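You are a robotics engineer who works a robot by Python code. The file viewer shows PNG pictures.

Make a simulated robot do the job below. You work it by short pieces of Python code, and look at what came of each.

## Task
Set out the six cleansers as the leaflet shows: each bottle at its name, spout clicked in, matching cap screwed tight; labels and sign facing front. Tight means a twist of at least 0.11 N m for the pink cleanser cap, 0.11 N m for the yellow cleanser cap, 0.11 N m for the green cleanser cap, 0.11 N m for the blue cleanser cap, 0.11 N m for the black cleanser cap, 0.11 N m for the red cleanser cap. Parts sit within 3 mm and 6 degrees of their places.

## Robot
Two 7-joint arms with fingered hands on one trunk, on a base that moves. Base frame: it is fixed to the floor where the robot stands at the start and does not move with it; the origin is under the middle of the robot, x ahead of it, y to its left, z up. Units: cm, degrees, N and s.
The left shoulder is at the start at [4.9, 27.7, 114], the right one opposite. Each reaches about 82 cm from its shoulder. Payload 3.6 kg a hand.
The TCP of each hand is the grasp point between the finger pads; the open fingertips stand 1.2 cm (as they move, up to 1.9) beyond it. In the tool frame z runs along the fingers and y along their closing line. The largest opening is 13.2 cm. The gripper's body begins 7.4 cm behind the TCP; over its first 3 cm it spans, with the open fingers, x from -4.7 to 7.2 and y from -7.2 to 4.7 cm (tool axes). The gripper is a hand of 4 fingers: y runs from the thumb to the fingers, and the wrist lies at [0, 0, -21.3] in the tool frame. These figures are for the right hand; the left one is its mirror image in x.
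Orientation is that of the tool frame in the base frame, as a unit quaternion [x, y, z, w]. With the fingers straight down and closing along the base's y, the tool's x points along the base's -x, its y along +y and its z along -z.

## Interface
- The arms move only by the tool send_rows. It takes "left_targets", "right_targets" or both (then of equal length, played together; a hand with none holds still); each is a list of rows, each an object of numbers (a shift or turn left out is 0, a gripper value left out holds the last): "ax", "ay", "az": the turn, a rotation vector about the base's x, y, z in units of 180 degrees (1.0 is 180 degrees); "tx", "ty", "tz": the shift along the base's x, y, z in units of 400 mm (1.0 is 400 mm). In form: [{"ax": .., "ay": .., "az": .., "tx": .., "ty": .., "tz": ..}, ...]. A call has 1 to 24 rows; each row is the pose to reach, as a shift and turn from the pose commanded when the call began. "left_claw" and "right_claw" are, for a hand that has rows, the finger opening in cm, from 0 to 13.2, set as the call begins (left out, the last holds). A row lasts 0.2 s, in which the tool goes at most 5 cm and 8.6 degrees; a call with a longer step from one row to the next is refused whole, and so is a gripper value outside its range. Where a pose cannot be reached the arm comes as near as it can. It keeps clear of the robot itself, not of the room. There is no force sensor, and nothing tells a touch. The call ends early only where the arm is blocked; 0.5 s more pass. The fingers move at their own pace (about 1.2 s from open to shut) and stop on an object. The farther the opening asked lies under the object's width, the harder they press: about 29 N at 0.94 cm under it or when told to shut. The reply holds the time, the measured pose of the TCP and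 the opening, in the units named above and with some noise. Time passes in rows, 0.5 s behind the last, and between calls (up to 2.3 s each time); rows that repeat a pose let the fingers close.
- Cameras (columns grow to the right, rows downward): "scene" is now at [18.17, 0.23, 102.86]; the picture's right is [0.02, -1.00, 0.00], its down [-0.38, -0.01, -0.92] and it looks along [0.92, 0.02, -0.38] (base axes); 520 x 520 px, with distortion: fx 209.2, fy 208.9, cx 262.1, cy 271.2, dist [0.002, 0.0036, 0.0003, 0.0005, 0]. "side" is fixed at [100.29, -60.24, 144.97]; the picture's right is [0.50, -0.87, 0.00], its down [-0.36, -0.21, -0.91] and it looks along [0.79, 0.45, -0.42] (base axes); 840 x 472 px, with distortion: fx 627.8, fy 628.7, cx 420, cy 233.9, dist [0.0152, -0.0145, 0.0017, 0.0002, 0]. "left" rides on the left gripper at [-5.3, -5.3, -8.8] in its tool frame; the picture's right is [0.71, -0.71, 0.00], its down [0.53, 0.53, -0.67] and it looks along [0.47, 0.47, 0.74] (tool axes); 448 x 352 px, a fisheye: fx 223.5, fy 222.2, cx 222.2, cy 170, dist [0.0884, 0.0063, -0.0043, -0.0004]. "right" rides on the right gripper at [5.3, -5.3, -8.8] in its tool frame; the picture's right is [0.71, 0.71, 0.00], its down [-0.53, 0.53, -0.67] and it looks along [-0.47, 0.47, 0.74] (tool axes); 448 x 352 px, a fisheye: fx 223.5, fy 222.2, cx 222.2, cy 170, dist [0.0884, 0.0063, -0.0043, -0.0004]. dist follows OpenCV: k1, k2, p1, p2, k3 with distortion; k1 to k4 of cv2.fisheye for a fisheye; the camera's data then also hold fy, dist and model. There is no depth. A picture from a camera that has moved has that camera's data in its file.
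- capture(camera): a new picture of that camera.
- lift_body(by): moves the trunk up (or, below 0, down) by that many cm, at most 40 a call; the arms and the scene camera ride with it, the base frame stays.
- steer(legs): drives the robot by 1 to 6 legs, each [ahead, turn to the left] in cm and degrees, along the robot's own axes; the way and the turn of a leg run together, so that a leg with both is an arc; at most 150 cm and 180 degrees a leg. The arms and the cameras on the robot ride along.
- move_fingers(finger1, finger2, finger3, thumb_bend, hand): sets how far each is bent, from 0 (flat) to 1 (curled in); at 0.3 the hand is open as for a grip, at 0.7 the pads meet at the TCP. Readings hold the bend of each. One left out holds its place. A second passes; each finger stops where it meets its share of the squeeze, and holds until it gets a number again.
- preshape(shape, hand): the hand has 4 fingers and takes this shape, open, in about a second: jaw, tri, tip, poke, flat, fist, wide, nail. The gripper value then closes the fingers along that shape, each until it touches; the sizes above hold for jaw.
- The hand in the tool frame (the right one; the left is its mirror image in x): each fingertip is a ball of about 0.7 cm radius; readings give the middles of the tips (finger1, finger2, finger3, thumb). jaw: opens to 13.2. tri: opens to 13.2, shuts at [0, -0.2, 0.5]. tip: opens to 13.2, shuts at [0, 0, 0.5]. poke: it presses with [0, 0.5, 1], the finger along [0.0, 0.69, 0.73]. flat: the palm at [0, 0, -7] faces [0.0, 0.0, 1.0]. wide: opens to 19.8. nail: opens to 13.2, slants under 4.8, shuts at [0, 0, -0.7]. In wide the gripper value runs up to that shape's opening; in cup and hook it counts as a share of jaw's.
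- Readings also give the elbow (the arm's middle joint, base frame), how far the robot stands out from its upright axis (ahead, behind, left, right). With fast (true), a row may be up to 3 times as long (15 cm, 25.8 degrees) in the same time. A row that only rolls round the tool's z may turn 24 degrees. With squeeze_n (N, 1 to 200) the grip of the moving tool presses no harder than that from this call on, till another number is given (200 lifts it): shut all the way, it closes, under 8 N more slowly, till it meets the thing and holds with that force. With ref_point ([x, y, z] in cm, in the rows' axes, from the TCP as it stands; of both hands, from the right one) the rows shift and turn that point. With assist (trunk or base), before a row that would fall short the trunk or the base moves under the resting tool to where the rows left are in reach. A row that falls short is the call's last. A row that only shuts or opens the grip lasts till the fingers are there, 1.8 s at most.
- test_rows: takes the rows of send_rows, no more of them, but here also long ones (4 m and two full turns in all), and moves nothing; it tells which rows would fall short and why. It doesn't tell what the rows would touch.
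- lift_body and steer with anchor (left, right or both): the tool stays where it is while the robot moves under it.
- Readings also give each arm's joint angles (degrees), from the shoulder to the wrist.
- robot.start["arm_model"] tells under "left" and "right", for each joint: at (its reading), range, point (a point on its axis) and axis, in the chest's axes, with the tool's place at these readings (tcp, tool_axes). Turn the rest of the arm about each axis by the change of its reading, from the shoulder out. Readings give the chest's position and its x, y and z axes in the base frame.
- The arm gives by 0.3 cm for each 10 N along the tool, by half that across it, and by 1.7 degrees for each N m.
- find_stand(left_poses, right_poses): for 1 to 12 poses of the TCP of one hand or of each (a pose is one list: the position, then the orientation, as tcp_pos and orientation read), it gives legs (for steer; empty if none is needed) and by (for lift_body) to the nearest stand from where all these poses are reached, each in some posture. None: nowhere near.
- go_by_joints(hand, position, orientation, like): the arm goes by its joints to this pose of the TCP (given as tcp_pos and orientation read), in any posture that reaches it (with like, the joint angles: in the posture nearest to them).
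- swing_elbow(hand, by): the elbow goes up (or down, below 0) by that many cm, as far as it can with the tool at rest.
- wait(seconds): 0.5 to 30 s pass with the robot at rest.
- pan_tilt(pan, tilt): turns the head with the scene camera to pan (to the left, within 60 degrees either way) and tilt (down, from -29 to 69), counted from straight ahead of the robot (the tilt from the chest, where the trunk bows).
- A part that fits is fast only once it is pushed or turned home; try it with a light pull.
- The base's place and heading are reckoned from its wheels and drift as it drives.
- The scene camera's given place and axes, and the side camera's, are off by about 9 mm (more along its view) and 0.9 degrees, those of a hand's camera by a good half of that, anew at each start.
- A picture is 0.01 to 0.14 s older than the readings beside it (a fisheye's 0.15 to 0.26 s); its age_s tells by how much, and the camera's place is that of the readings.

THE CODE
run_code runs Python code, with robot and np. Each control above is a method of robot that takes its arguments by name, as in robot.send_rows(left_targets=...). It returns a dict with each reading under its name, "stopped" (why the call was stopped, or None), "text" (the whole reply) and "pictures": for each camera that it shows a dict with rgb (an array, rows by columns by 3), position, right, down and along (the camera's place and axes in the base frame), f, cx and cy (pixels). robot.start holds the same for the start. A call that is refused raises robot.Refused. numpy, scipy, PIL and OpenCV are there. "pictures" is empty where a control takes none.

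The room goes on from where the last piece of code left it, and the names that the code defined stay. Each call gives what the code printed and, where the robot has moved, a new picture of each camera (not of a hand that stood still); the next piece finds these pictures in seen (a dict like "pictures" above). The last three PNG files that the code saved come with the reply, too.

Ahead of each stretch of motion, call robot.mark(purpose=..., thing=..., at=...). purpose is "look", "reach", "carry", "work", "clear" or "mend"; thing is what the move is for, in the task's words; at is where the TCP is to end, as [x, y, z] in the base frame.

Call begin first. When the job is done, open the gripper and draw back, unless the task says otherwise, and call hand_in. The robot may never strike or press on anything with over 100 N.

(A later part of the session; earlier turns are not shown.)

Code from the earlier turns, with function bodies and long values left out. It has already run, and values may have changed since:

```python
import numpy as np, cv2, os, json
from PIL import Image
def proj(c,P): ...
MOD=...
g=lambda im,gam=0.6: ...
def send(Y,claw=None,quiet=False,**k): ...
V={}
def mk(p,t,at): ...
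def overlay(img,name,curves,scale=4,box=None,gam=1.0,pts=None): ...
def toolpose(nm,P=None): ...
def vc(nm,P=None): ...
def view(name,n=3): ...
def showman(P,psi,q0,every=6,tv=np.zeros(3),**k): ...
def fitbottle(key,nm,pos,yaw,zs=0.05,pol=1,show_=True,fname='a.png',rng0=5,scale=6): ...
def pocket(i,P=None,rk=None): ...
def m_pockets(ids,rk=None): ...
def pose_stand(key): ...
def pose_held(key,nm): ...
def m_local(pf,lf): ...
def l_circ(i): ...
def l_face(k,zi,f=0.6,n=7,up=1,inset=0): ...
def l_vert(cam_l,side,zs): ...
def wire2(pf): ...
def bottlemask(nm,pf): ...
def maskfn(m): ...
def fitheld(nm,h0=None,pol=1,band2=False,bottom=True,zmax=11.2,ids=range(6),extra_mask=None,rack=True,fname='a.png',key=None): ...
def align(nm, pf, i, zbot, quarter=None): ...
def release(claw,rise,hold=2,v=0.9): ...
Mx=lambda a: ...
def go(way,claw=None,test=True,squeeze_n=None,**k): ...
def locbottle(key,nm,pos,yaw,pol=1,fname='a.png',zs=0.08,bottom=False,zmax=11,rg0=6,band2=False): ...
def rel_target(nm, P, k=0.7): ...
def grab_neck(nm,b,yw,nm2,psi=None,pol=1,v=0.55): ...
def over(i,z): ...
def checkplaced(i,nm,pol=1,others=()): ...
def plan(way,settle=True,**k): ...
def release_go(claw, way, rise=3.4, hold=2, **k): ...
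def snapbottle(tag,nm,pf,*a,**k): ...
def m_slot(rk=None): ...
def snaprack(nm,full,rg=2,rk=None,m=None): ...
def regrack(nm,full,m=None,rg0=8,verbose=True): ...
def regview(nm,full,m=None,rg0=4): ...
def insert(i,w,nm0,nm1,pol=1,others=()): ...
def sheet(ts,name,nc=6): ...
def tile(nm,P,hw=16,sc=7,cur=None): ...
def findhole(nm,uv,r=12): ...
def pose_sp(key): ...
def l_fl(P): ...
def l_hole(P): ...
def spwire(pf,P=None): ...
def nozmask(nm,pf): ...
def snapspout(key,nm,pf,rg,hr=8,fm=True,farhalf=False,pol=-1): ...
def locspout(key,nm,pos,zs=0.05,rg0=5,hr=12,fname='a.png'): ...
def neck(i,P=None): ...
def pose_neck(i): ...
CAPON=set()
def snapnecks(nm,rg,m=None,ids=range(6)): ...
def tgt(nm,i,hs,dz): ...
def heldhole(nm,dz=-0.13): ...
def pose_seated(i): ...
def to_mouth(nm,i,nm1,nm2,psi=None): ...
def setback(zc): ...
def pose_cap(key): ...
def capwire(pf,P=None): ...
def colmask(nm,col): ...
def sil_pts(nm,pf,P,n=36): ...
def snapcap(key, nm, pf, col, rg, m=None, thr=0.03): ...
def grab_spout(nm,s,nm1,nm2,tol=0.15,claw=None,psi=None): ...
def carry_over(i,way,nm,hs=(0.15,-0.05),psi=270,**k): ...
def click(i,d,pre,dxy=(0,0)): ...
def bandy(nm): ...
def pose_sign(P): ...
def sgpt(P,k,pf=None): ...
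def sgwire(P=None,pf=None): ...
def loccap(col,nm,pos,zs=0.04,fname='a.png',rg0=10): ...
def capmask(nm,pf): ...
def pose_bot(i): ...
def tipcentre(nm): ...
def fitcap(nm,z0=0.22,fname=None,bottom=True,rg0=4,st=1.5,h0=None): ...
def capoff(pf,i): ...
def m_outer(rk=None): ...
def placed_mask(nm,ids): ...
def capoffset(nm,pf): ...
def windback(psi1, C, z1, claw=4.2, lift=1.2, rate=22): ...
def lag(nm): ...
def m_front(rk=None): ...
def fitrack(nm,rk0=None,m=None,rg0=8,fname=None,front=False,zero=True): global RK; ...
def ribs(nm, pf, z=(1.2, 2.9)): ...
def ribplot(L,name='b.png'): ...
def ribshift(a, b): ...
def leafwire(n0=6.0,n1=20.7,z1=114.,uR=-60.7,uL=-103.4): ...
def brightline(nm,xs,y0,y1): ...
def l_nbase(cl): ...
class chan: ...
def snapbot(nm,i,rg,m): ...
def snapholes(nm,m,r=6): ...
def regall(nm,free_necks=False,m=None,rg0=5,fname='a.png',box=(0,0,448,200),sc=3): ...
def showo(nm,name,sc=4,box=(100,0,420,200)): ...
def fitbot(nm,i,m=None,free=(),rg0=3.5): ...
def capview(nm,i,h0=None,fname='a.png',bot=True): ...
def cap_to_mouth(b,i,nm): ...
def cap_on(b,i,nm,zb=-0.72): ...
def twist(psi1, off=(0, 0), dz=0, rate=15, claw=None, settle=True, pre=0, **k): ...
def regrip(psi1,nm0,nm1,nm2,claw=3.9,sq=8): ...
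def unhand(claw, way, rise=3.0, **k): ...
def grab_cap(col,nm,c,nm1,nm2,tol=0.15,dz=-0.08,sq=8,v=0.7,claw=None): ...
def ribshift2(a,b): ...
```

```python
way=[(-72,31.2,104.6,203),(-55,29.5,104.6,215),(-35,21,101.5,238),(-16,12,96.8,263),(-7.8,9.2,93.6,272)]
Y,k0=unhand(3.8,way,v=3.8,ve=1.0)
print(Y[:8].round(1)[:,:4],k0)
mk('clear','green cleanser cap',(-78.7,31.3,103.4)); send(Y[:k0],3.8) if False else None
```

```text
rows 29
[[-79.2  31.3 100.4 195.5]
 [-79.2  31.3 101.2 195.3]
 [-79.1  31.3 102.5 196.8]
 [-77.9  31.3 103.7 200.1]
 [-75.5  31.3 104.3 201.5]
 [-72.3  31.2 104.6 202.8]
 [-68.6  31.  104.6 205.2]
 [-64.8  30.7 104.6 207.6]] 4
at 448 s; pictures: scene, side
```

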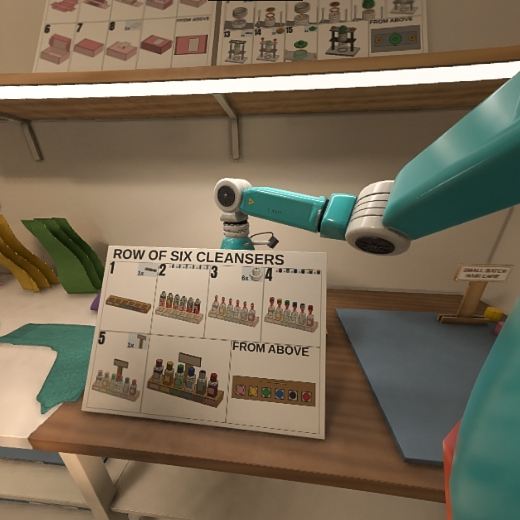

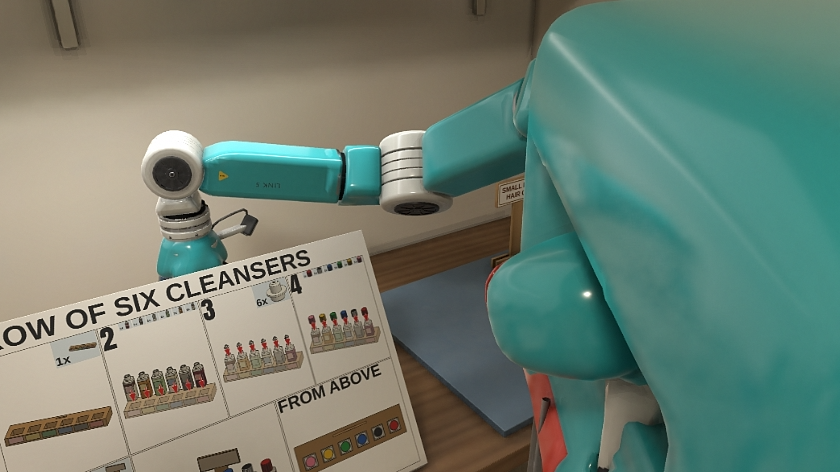

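```python
def leave(way,thing,nextthing,claw0=3.8,claw1=4.7,at=None,**k):
    Y,k0=unhand(claw0,way,**k); k0=max(k0,len(Y)-24)
    mk('clear',thing,Y[k0-1][:3]); send(Y[:k0],claw0,quiet=True)
    mk('reach',nextthing,at if at is not None else Y[-1][:3]); return send(Y[k0:],claw1)
leave(way,'green cleanser cap','red cleanser cap',at=(-5.65,8.7,90.2),v=4.0,ve=1.0)
view('r0',4); c=loccap('red','r0',np.r_[-5.65,8.7,90.22],zs=0.01)
cv=vc('r0'); n_=np.linspace(-2,30,30)
overlay(V['r0'],'b.png',[(proj(cv,np.c_[0*n_+u,n_,0*n_+86.9]),k) for u,k in((0,0),(2,1),(4,2))],scale=3,gam=0.7)
```

```text
rows 28
t 454.3 tcp [-7.89  9.19 93.55] psi 271.8 err [-0.09 -0.01 -0.05] [ 0.2  0.1 -0.2] w 4.65 elbow [-22. -16. 117.] q [-54, 16, 69, 89, -124, 89, -71] 
cred [-5.61  8.91 90.22] 27 rms 0.31
at 454 s; pictures: scene, right, side, a.png, b.png
```

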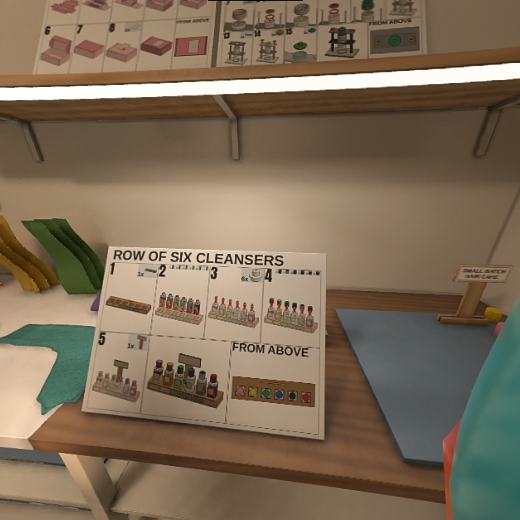

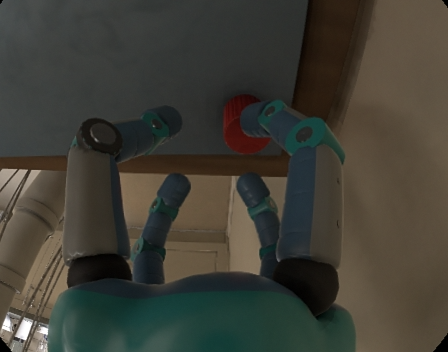

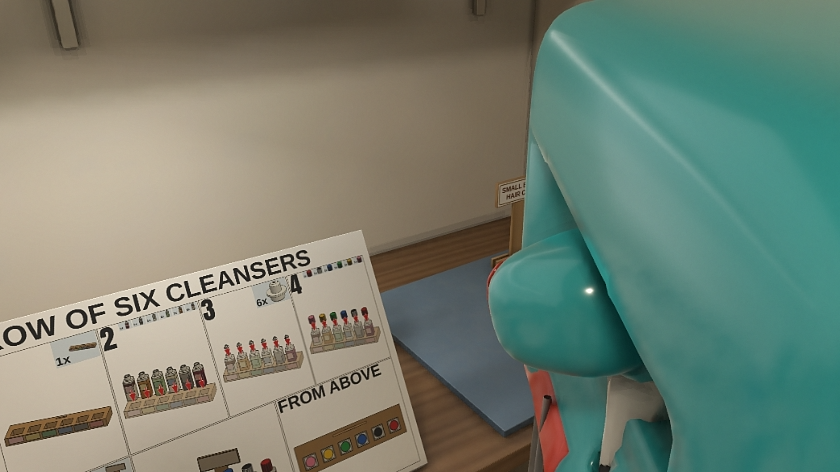

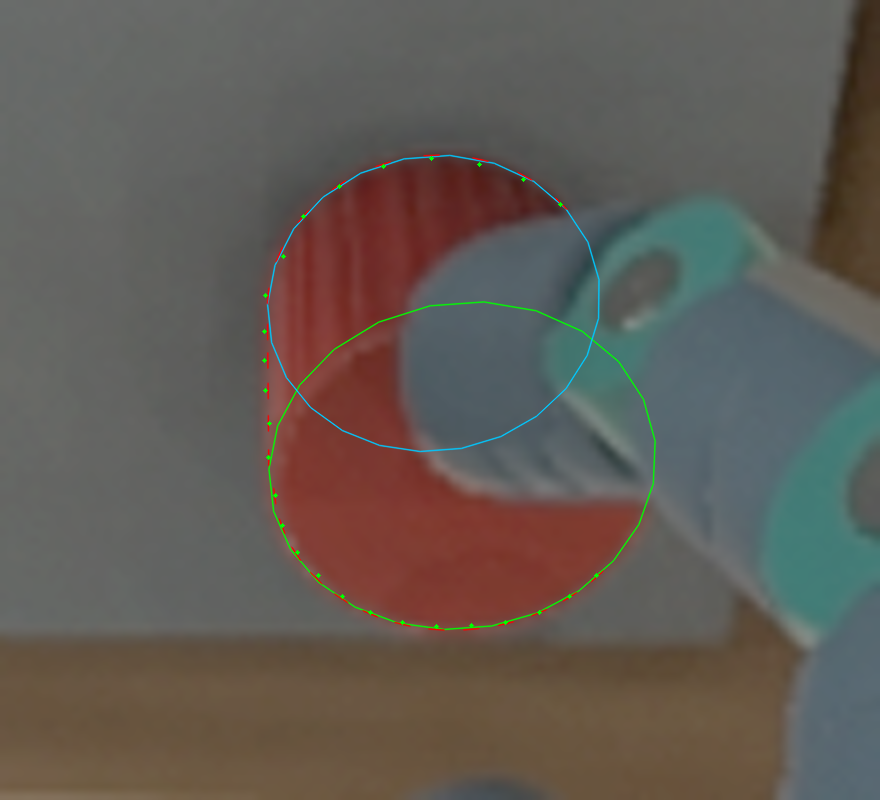

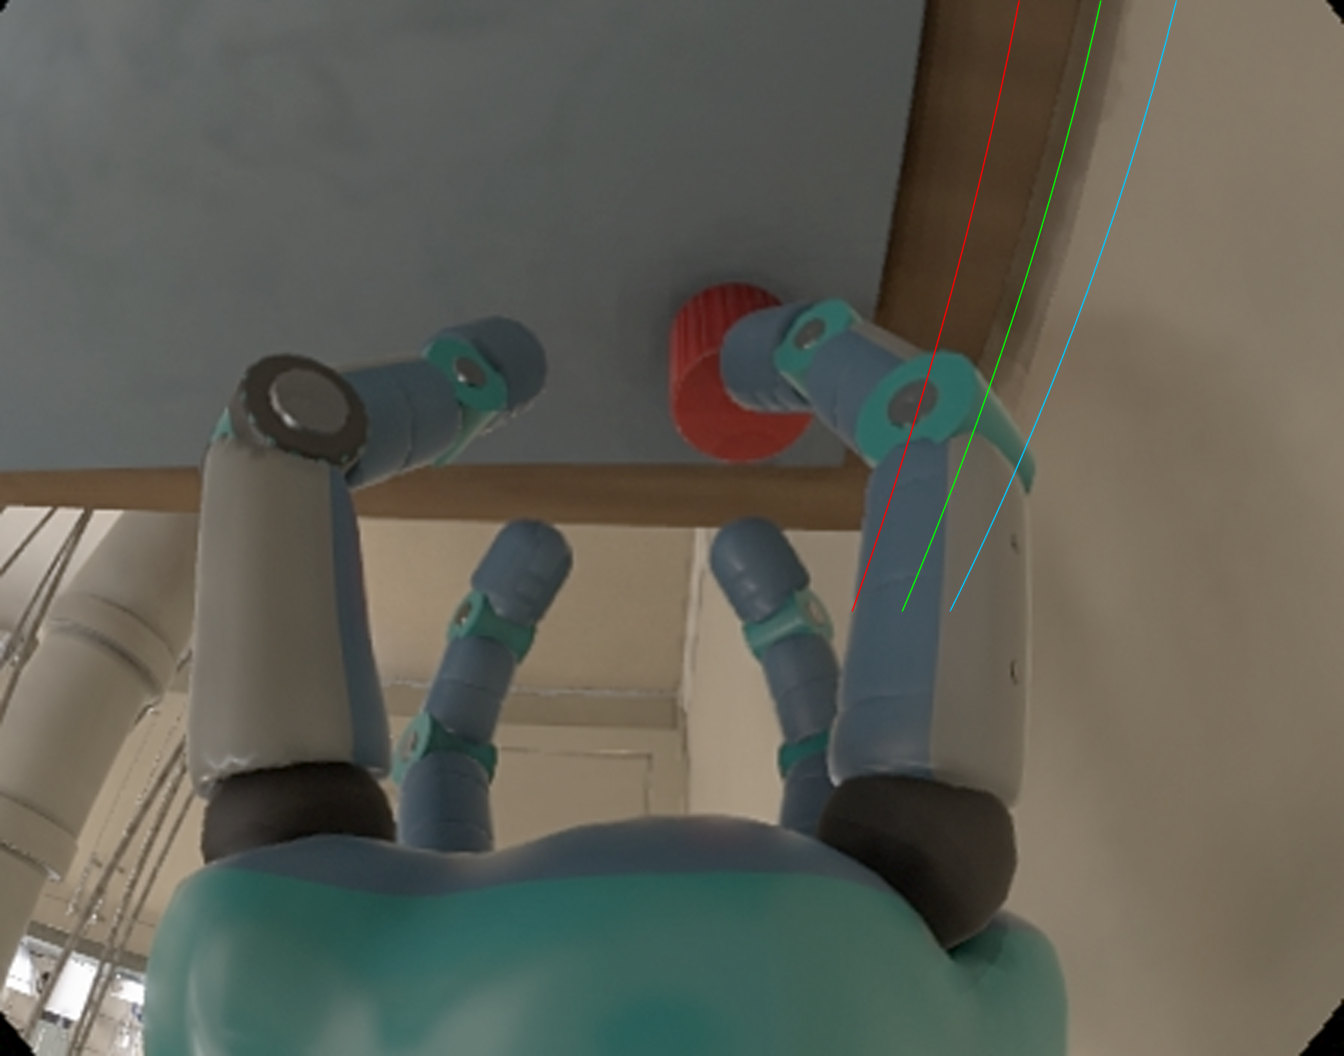

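```python
pf=grab_cap('red','r0',c,'r1','r2',v=0.8)
```

```text
rows 9
t 456.4 tcp [-5.67  9.18 90.08] psi 271.8 err [-0.13  0.24 -0.09] [ 0.3  0.  -0.2] w 4.65 elbow [-22. -15. 117.] q [-52, 18, 67, 79, -125, 83, -77] 
cred [-5.79  8.84 90.2 ] 29 rms 0.56
cap-tcp [-0.18 -0.11  0.04]
t 456.8 tcp [-5.67  8.97 90.22] psi 271.8 err [0.06 0.14 0.02] [ 0.2 -0.  -0.2] w 4.65 elbow [-22. -15. 117.] q [-52, 18, 67, 79, -125, 83, -76] 
t 458.1 tcp [-5.69  8.98 90.18] psi 271.8 err [ 0.05  0.15 -0.02] [ 0.2 -0.  -0.2] w 2.68 elbow [-22. -15. 117.] q [-52, 18, 67, 79, -125, 83, -76] 
[[2.07, -0.07, 0.54], [0.01, 2.02, 0.51], [-2.2, 0.02, 0.5], [0.01, -2.05, 0.49]]
h_r2 [-0.    0.04  0.26 -0.19  0.69] tips [-0.04  0.06] [('ct', 21, 0.2), ('cn', 9, 0.3), ('cb', 8, 0.1)]
at 458 s; pictures: scene, right, side, b.png, a.png
```

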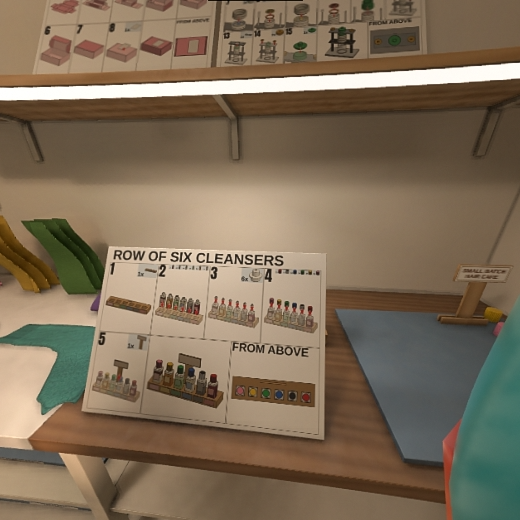

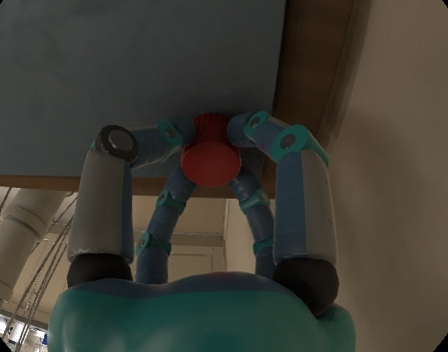

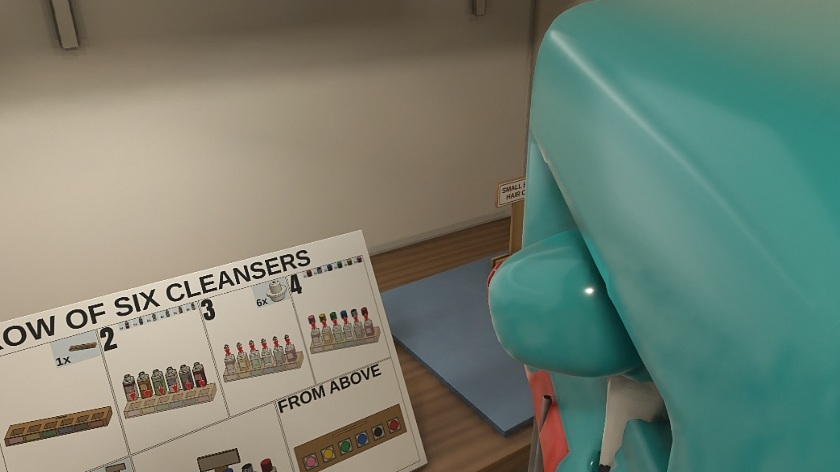

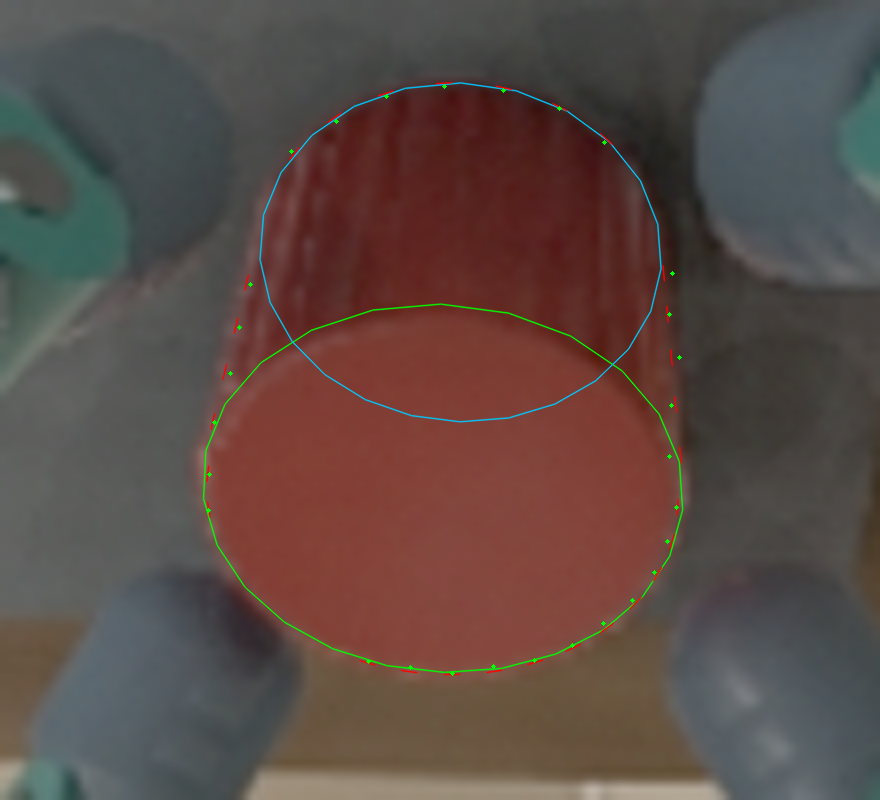

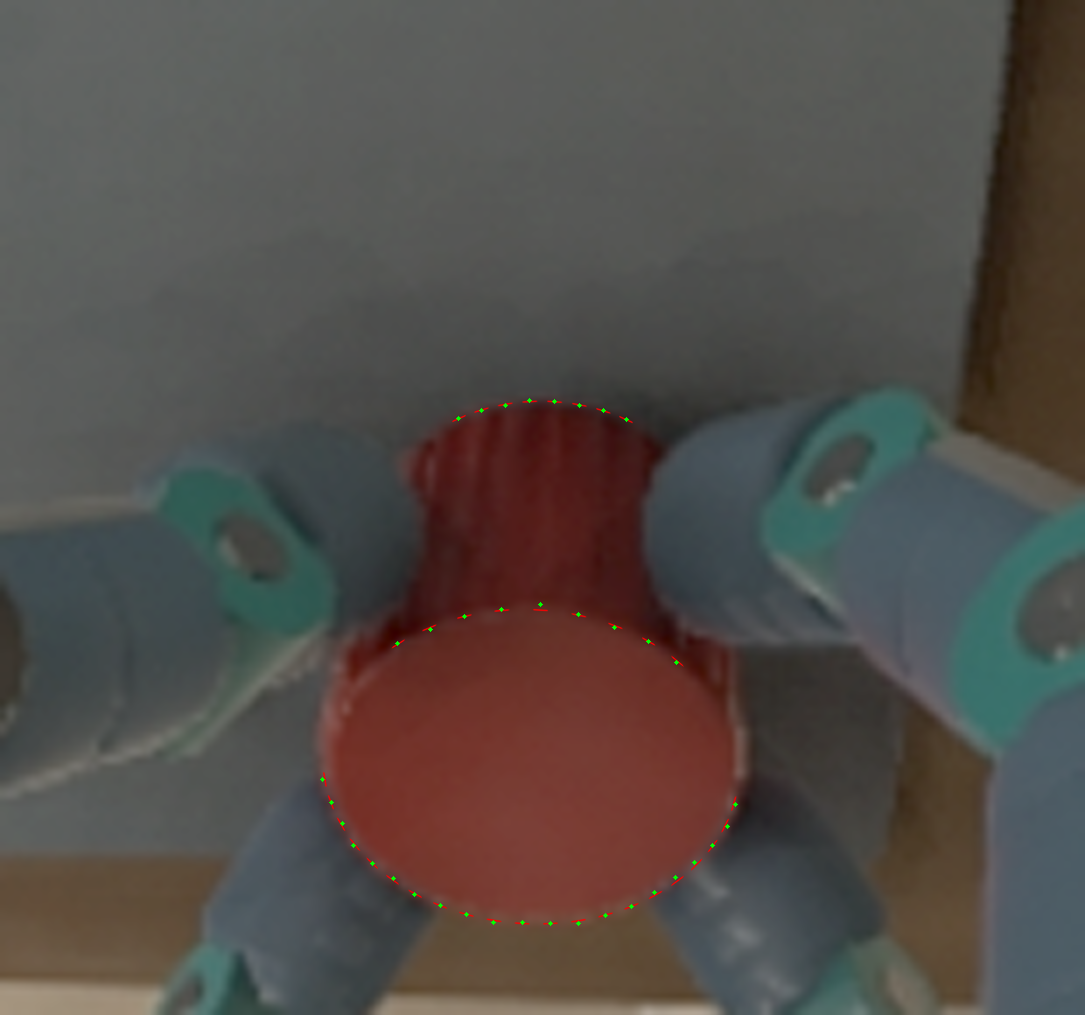

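```python
nk=neck(5)+[0.0,0.15,0]
way=[(-5.9,8.9,92.2,273),(-10,10.5,95.5,282),(-24,17.5,100.5,315),(-42,27,104.3,367),(-55,30.8,105.0,406),(nk[0]+0.8,nk[1],104.6,417),(nk[0],nk[1],104.0,418)]
mk('carry','red cleanser cap',(nk[0],nk[1],101.0))
go(way,v=4.0,w=8.4,vs=1.0,ve=0.8)
i=5; nm='r3'
view(nm,5); pf=fitcap(nm,z0=0.3); regall(nm,m=capmask(nm,pf)); fitbot(nm,i); b=capoff(pf,i)
showo(nm,'a.png',4,(90,10,370,220))
```

```text
rows 26
t 464.3 tcp [-60.73  31.36 103.92] psi 58.0 err [-0.15  0.3  -0.08] [-0.1 -0.   0. ] w 2.73 elbow [-34.  19. 123.] q [3, 70, -2, 105, -109, 96, -122] 
h_r3 [-0.    0.02  0.28  0.19  1.79] tips [-0.06  0.08] [('ct', 21, 0.1), ('cn', 9, 0.4), ('cb', 9, 0.9)]
r3 view [ 0.03 -0.16 -0.01 -0.02 -0.02  0.1 ] [('outer', 6, 0.4), ('front', 10, 0.1)]
N 5 [-0.    0.03 -0.  ] [-0.27] [('t.b0', 7, 0.3), ('t.b3', 7, 0.3), ('t.v-1', 11, 0.6), ('t.v1', 12, 0.2), ('t.n', 9, 0.4)]
cap bottom - neck [0.13 0.13 2.23] top [0.07 0.06 5.37]
at 464 s; pictures: scene, right, side, a.png
```

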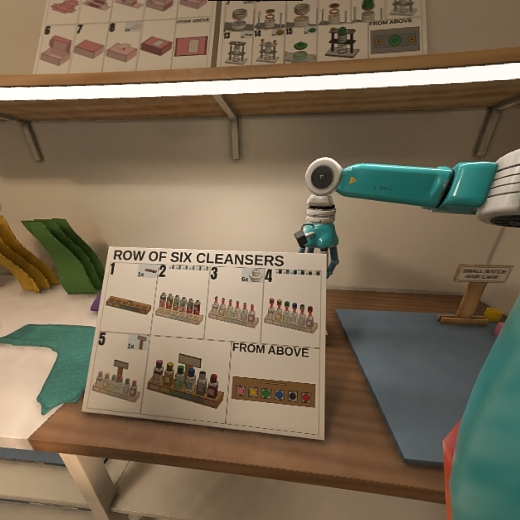

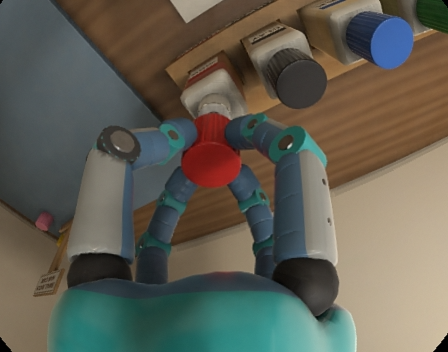

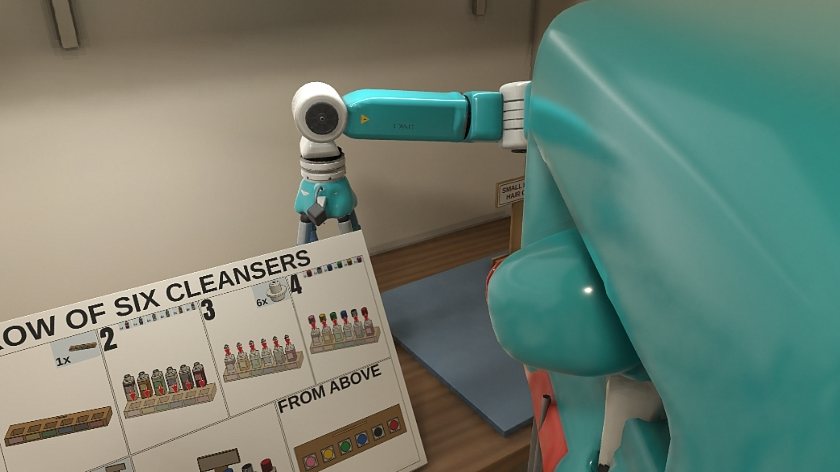

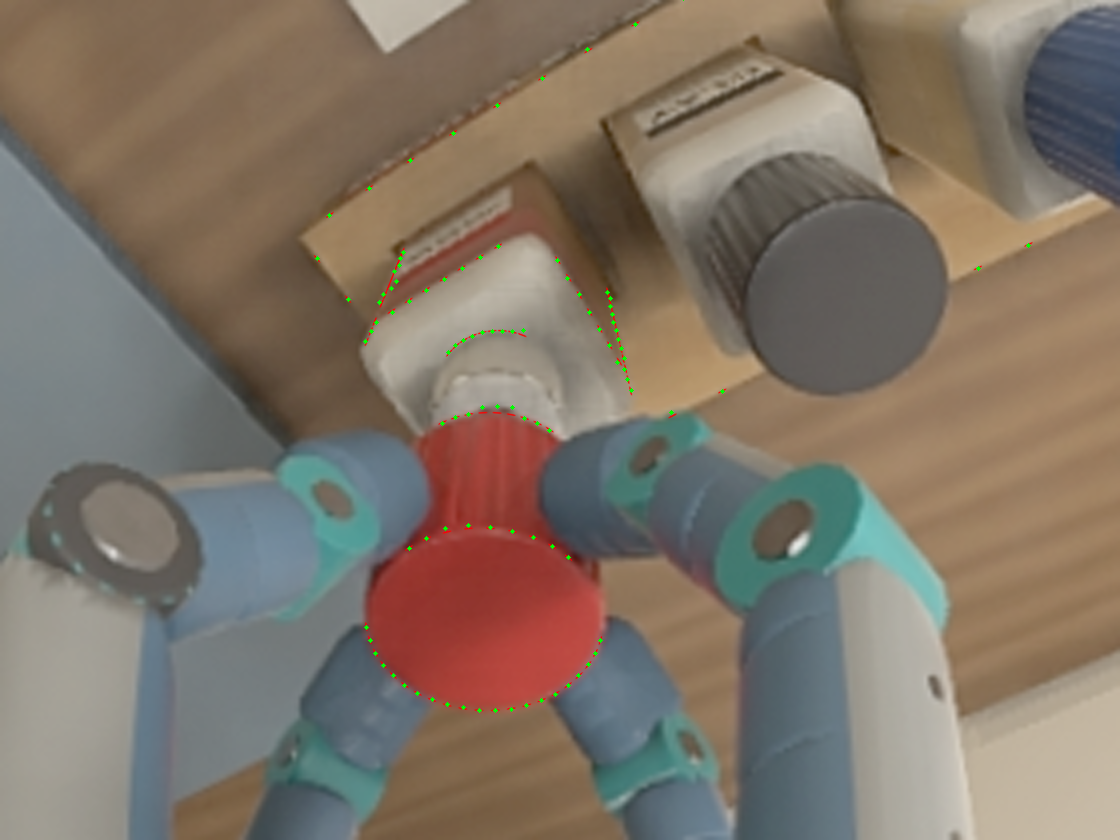

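```python
pf,b=cap_to_mouth(b*[0.8,0.8,1],5,'r4')
```

```text
rows 6
t 466.0 tcp [-60.8   31.07 102.28] psi 58.0 err [-0.12  0.11 -0.04] [-0.1 -0.   0. ] w 2.72 elbow [-34.  19. 123.] q [3, 68, -4, 104, -111, 94, -122] 
h_r4 [-0.02  0.02  0.26  0.5   1.53] tips [-0.06  0.08] [('ct', 21, 0.1), ('cn', 9, 0.2), ('cb', 9, 0.1)]
r4 view [-0.07 -0.25 -0.03 -0.03  0.01 -0.03] [('outer', 2, 0.1), ('front', 10, 0.1)]
N 5 [ 0.01  0.05 -0.01] [-0.36] [('t.b0', 7, 0.2), ('t.b3', 7, 0.3), ('t.v-1', 12, 0.9), ('t.v1', 9, 0.3), ('t.n', 9, 0.1)]
cap bottom - neck [-0.03 -0.09  0.58] top [-0.1  -0.14  3.73]
at 466 s; pictures: scene, right, side, a.png
```

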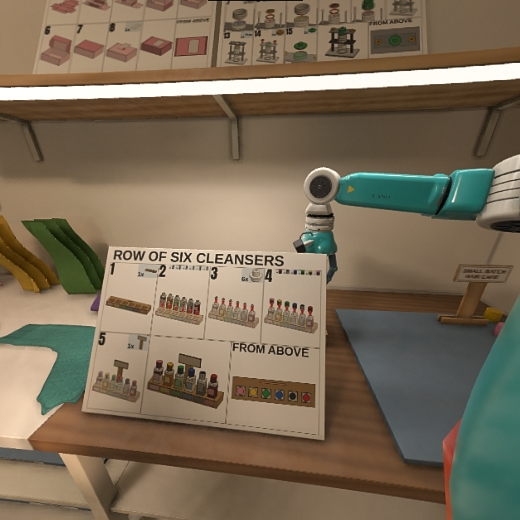

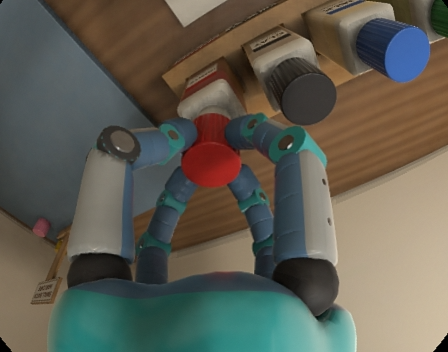

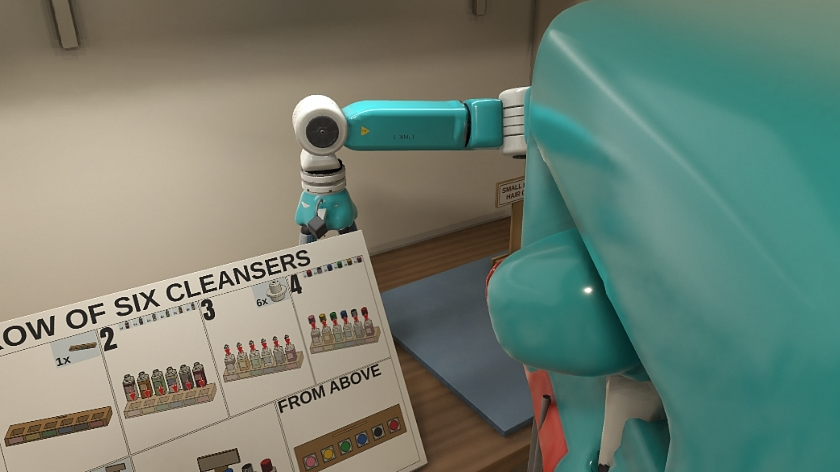

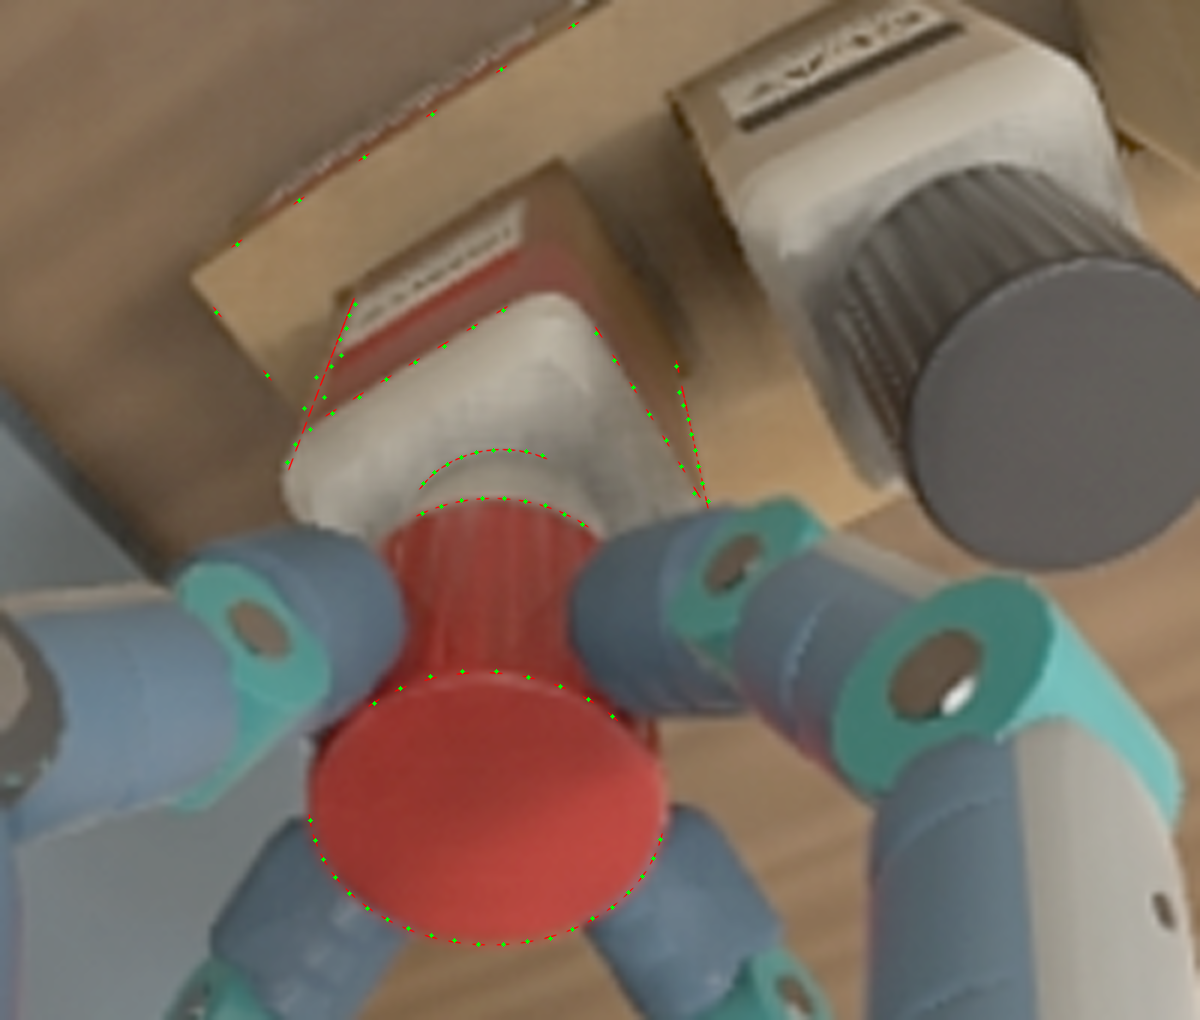

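```python
pf,b=cap_on(b,5,'r5')
print(capoffset('r5',pf))
```

```text
rows 7
t 467.9 tcp [-60.69  31.19 100.92] psi 58.0 err [-0.04  0.14 -0.1 ] [0. 0. 0.] w 2.72 elbow [-34.  19. 122.] q [3, 67, -4, 104, -112, 94, -123] 
h_r5 [-0.02  0.02  0.26  0.56  1.34] tips [-0.01  0.03] [('ct', 21, 0.1), ('cn', 9, 0.2), ('cb', 9, 0.1)]
r5 view [-0.07 -0.3  -0.04 -0.03  0.01  0.03] [('outer', 2, 0.0), ('front', 10, 0.1)]
cap bottom - neck [ 0.1   0.02 -0.79] top [ 0.03 -0.02  2.36]
[0.03 0.01]
at 468 s; pictures: scene, right, side, a.png
```

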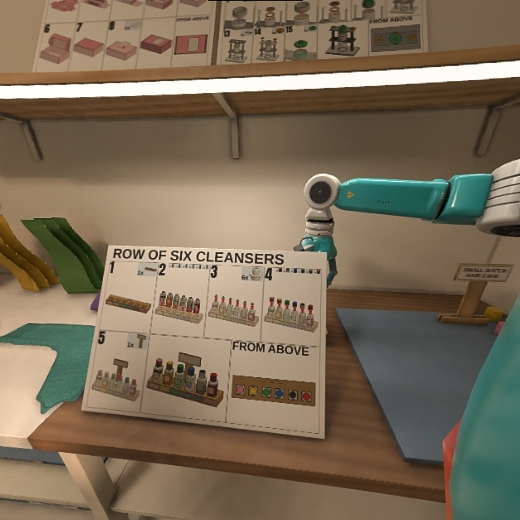

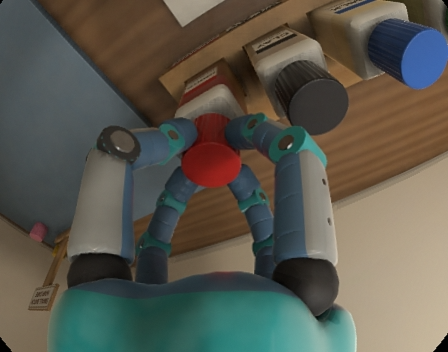

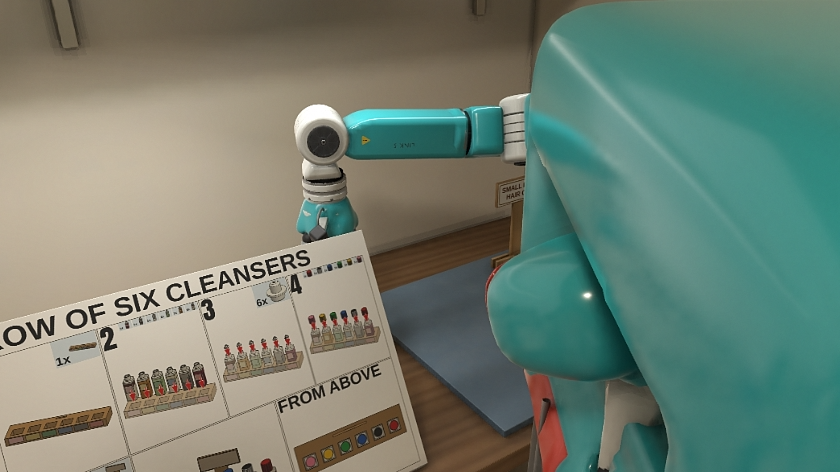

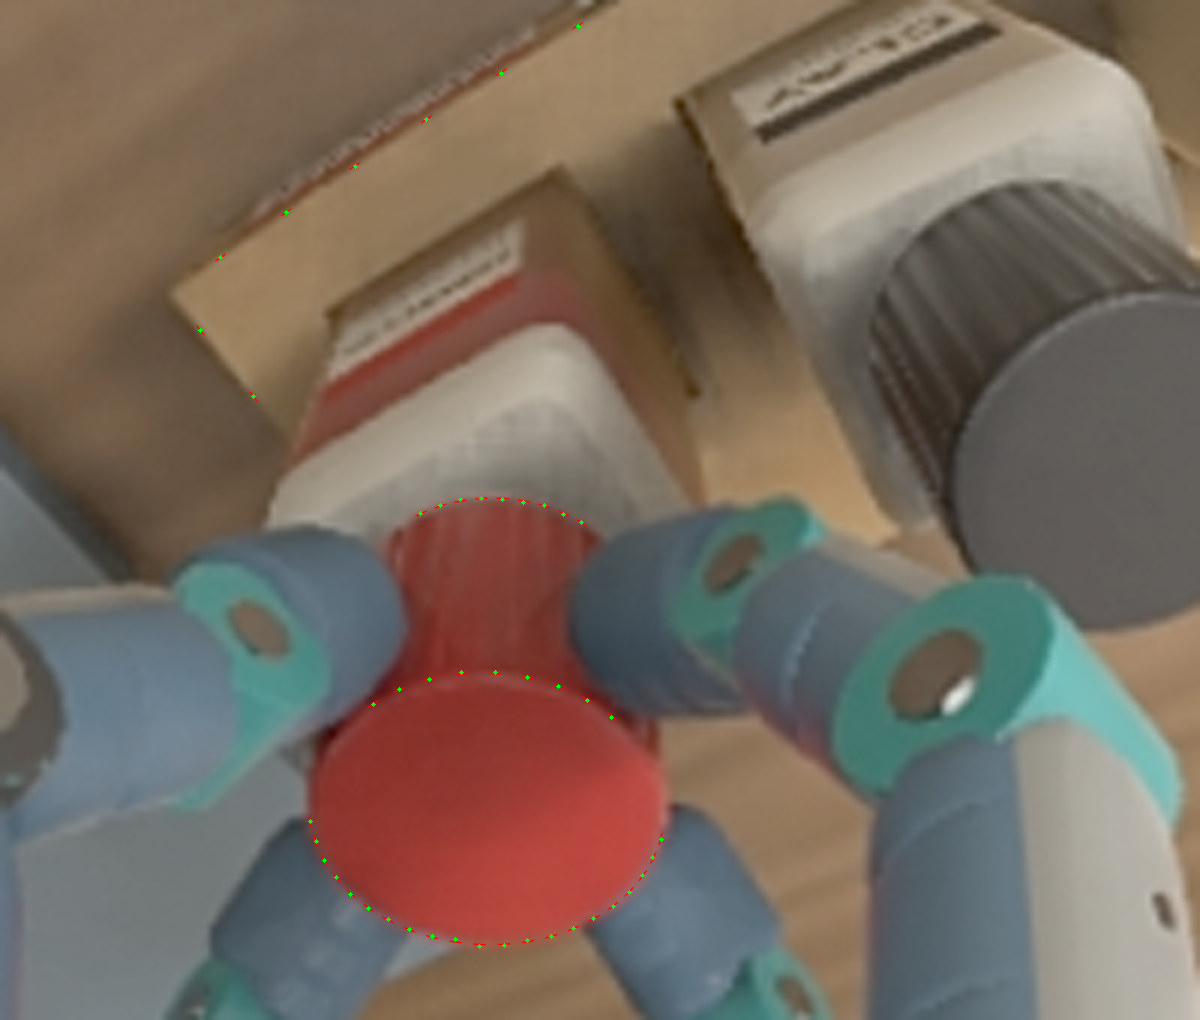

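```python
mk('work','red cleanser cap',(neck(5)[0],neck(5)[1],100.4))
twist(131,capoffset('r5',pf),dz=-0.22,pre=-0.93-b[2]-0.17,rate=17)
view('r6',5); pf=fitcap('r6',z0=0.35,fname='a.png'); lag('r6'); regall('r6',m=capmask('r6',pf)); capoff(pf,5)
```

```text
rows 23
t 473.0 tcp [-60.59  31.29 100.55] psi 131.3 err [0.03 0.26 0.06] [-0.4 -0.2  0.3] w 2.71 elbow [-36.  17. 118.] q [3, 58, 3, 103, -120, 102, 159] 
h_r6 [-0.07  0.03  0.29  0.4   0.65] tips [-0.02  0.04] [('ct', 21, 0.2), ('cn', 9, 0.1), ('cb', 9, 0.1)]
r6 lag deg [-0.45 -0.11  0.35] [-0.38 -0.16  0.27] pos err [0.07 0.2  0.08] z 100.57 tips [[1.9, -0.03, 0.52], [0.01, 2.02, 0.51], [-1.99, -0.03, 0.4], [0.01, -2.05, 0.49]] 2.71
r6 view [-0.   -0.27 -0.01 -0.03  0.01 -0.05] [('outer', 8, 0.1), ('front', 18, 0.1)]
cap bottom - neck [-0.02  0.08 -1.11] top [-0.02  0.07  2.04]
at 473 s; pictures: scene, right, side, a.png
```

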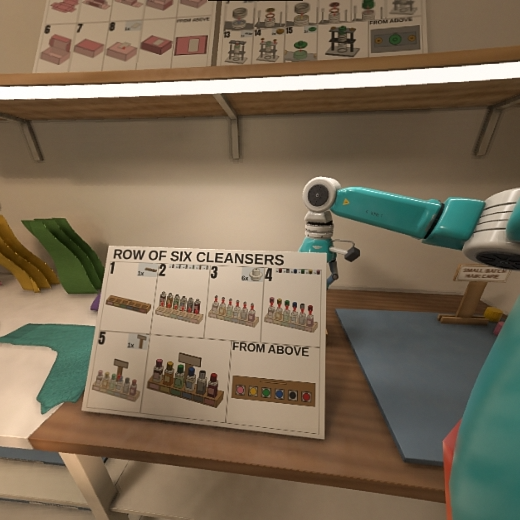

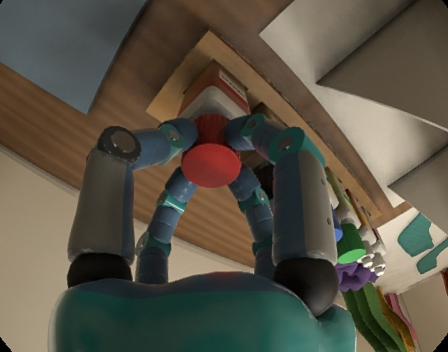

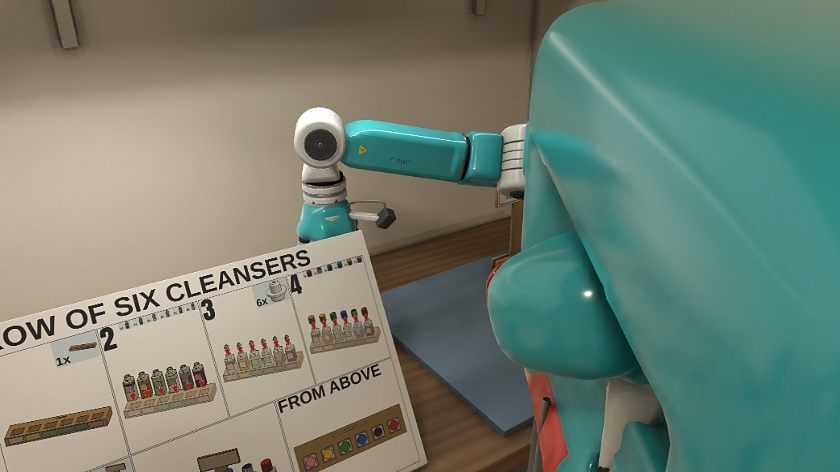

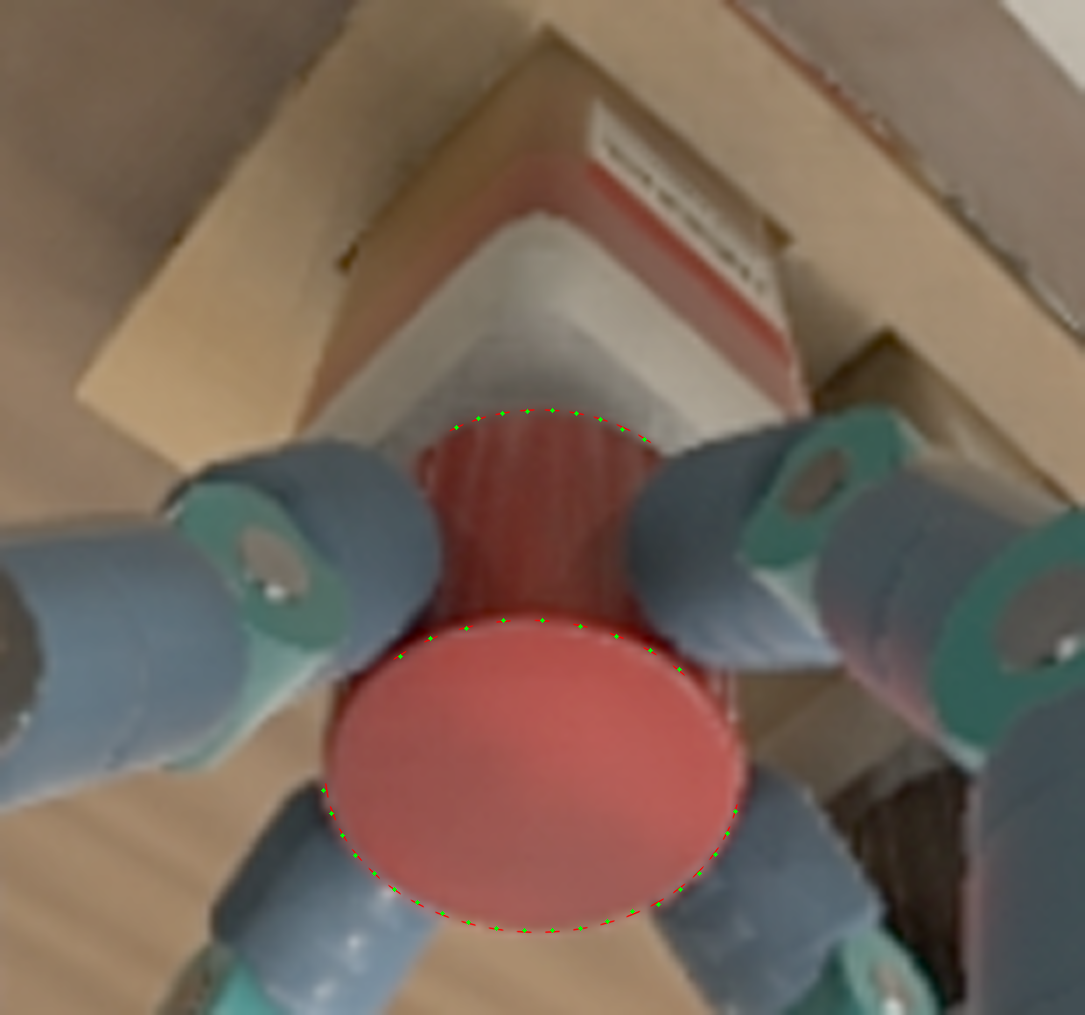

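```python
off=regrip(418,'r6','r7','r8')
twist(134,off,dz=-0.3,rate=17)
view('r9',6); pf=fitcap('r9',z0=0.3,fname='a.png'); lag('r9'); regall('r9',m=capmask('r9',pf)); capoff(pf,5)
```

```text
rows 23 max step 20.071428571428612
t 478.6 tcp [-60.72  31.27 100.59] psi 57.9 err [-0.07  0.17 -0.03] [-0.2 -0.1 -0.1] w 3.76 elbow [-34.  21. 128.] q [9, 81, -22, 103, -102, 79, -119] 
h_r7 [0.11 0.08 0.14 0.25 1.09] tips [0.05 0.02] [('ct', 21, 0.3), ('cn', 9, 0.2), ('cb', 9, 0.1)]
off [ 0.01 -0.13]
t 479.5 tcp [-60.69  31.3  100.56] psi 57.9 err [-0.04  0.19 -0.06] [-0.2 -0.1 -0.1] w 2.65 elbow [-34.  21. 129.] q [8, 81, -22, 103, -102, 79, -119] 
h_r8 [0.02 0.07 0.21 0.45 1.15] tips [0.03 0.09] [('ct', 21, 0.1), ('cn', 9, 0.1), ('cb', 9, 0.1)]
rows 21
t 484.2 tcp [-60.65  31.06 100.34] psi 134.9 err [0.02 0.05 0.02] [-0.1 -0.2  0.9] w 2.65 elbow [-36.  17. 118.] q [2, 58, 3, 103, -120, 101, 156] 
h_r9 [-0.03  0.    0.35  0.36  0.39] tips [-0.01 -0.01] [('ct', 21, 0.3), ('cn', 9, 0.1), ('cb', 9, 0.1)]
r9 lag deg [ 0.04 -0.14  0.8 ] [-0.12 -0.19  0.86] pos err [ 0.03  0.33 -0.03] z 100.29 tips [[1.97, -0.02, 0.46], [-0.03, 2.02, 0.55], [-1.97, 0.02, 0.44], [0.0, -2.0, 0.43]] 2.65
r9 view [ 0.06 -0.45 -0.03 -0.06  0.04  0.07] [('outer', 9, 0.2), ('front', 15, 0.2)]
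cap bottom - neck [-0.02 -0.01 -1.34] top [-0.02 -0.04  1.81]
at 484 s; pictures: scene, right, side, a.png
```

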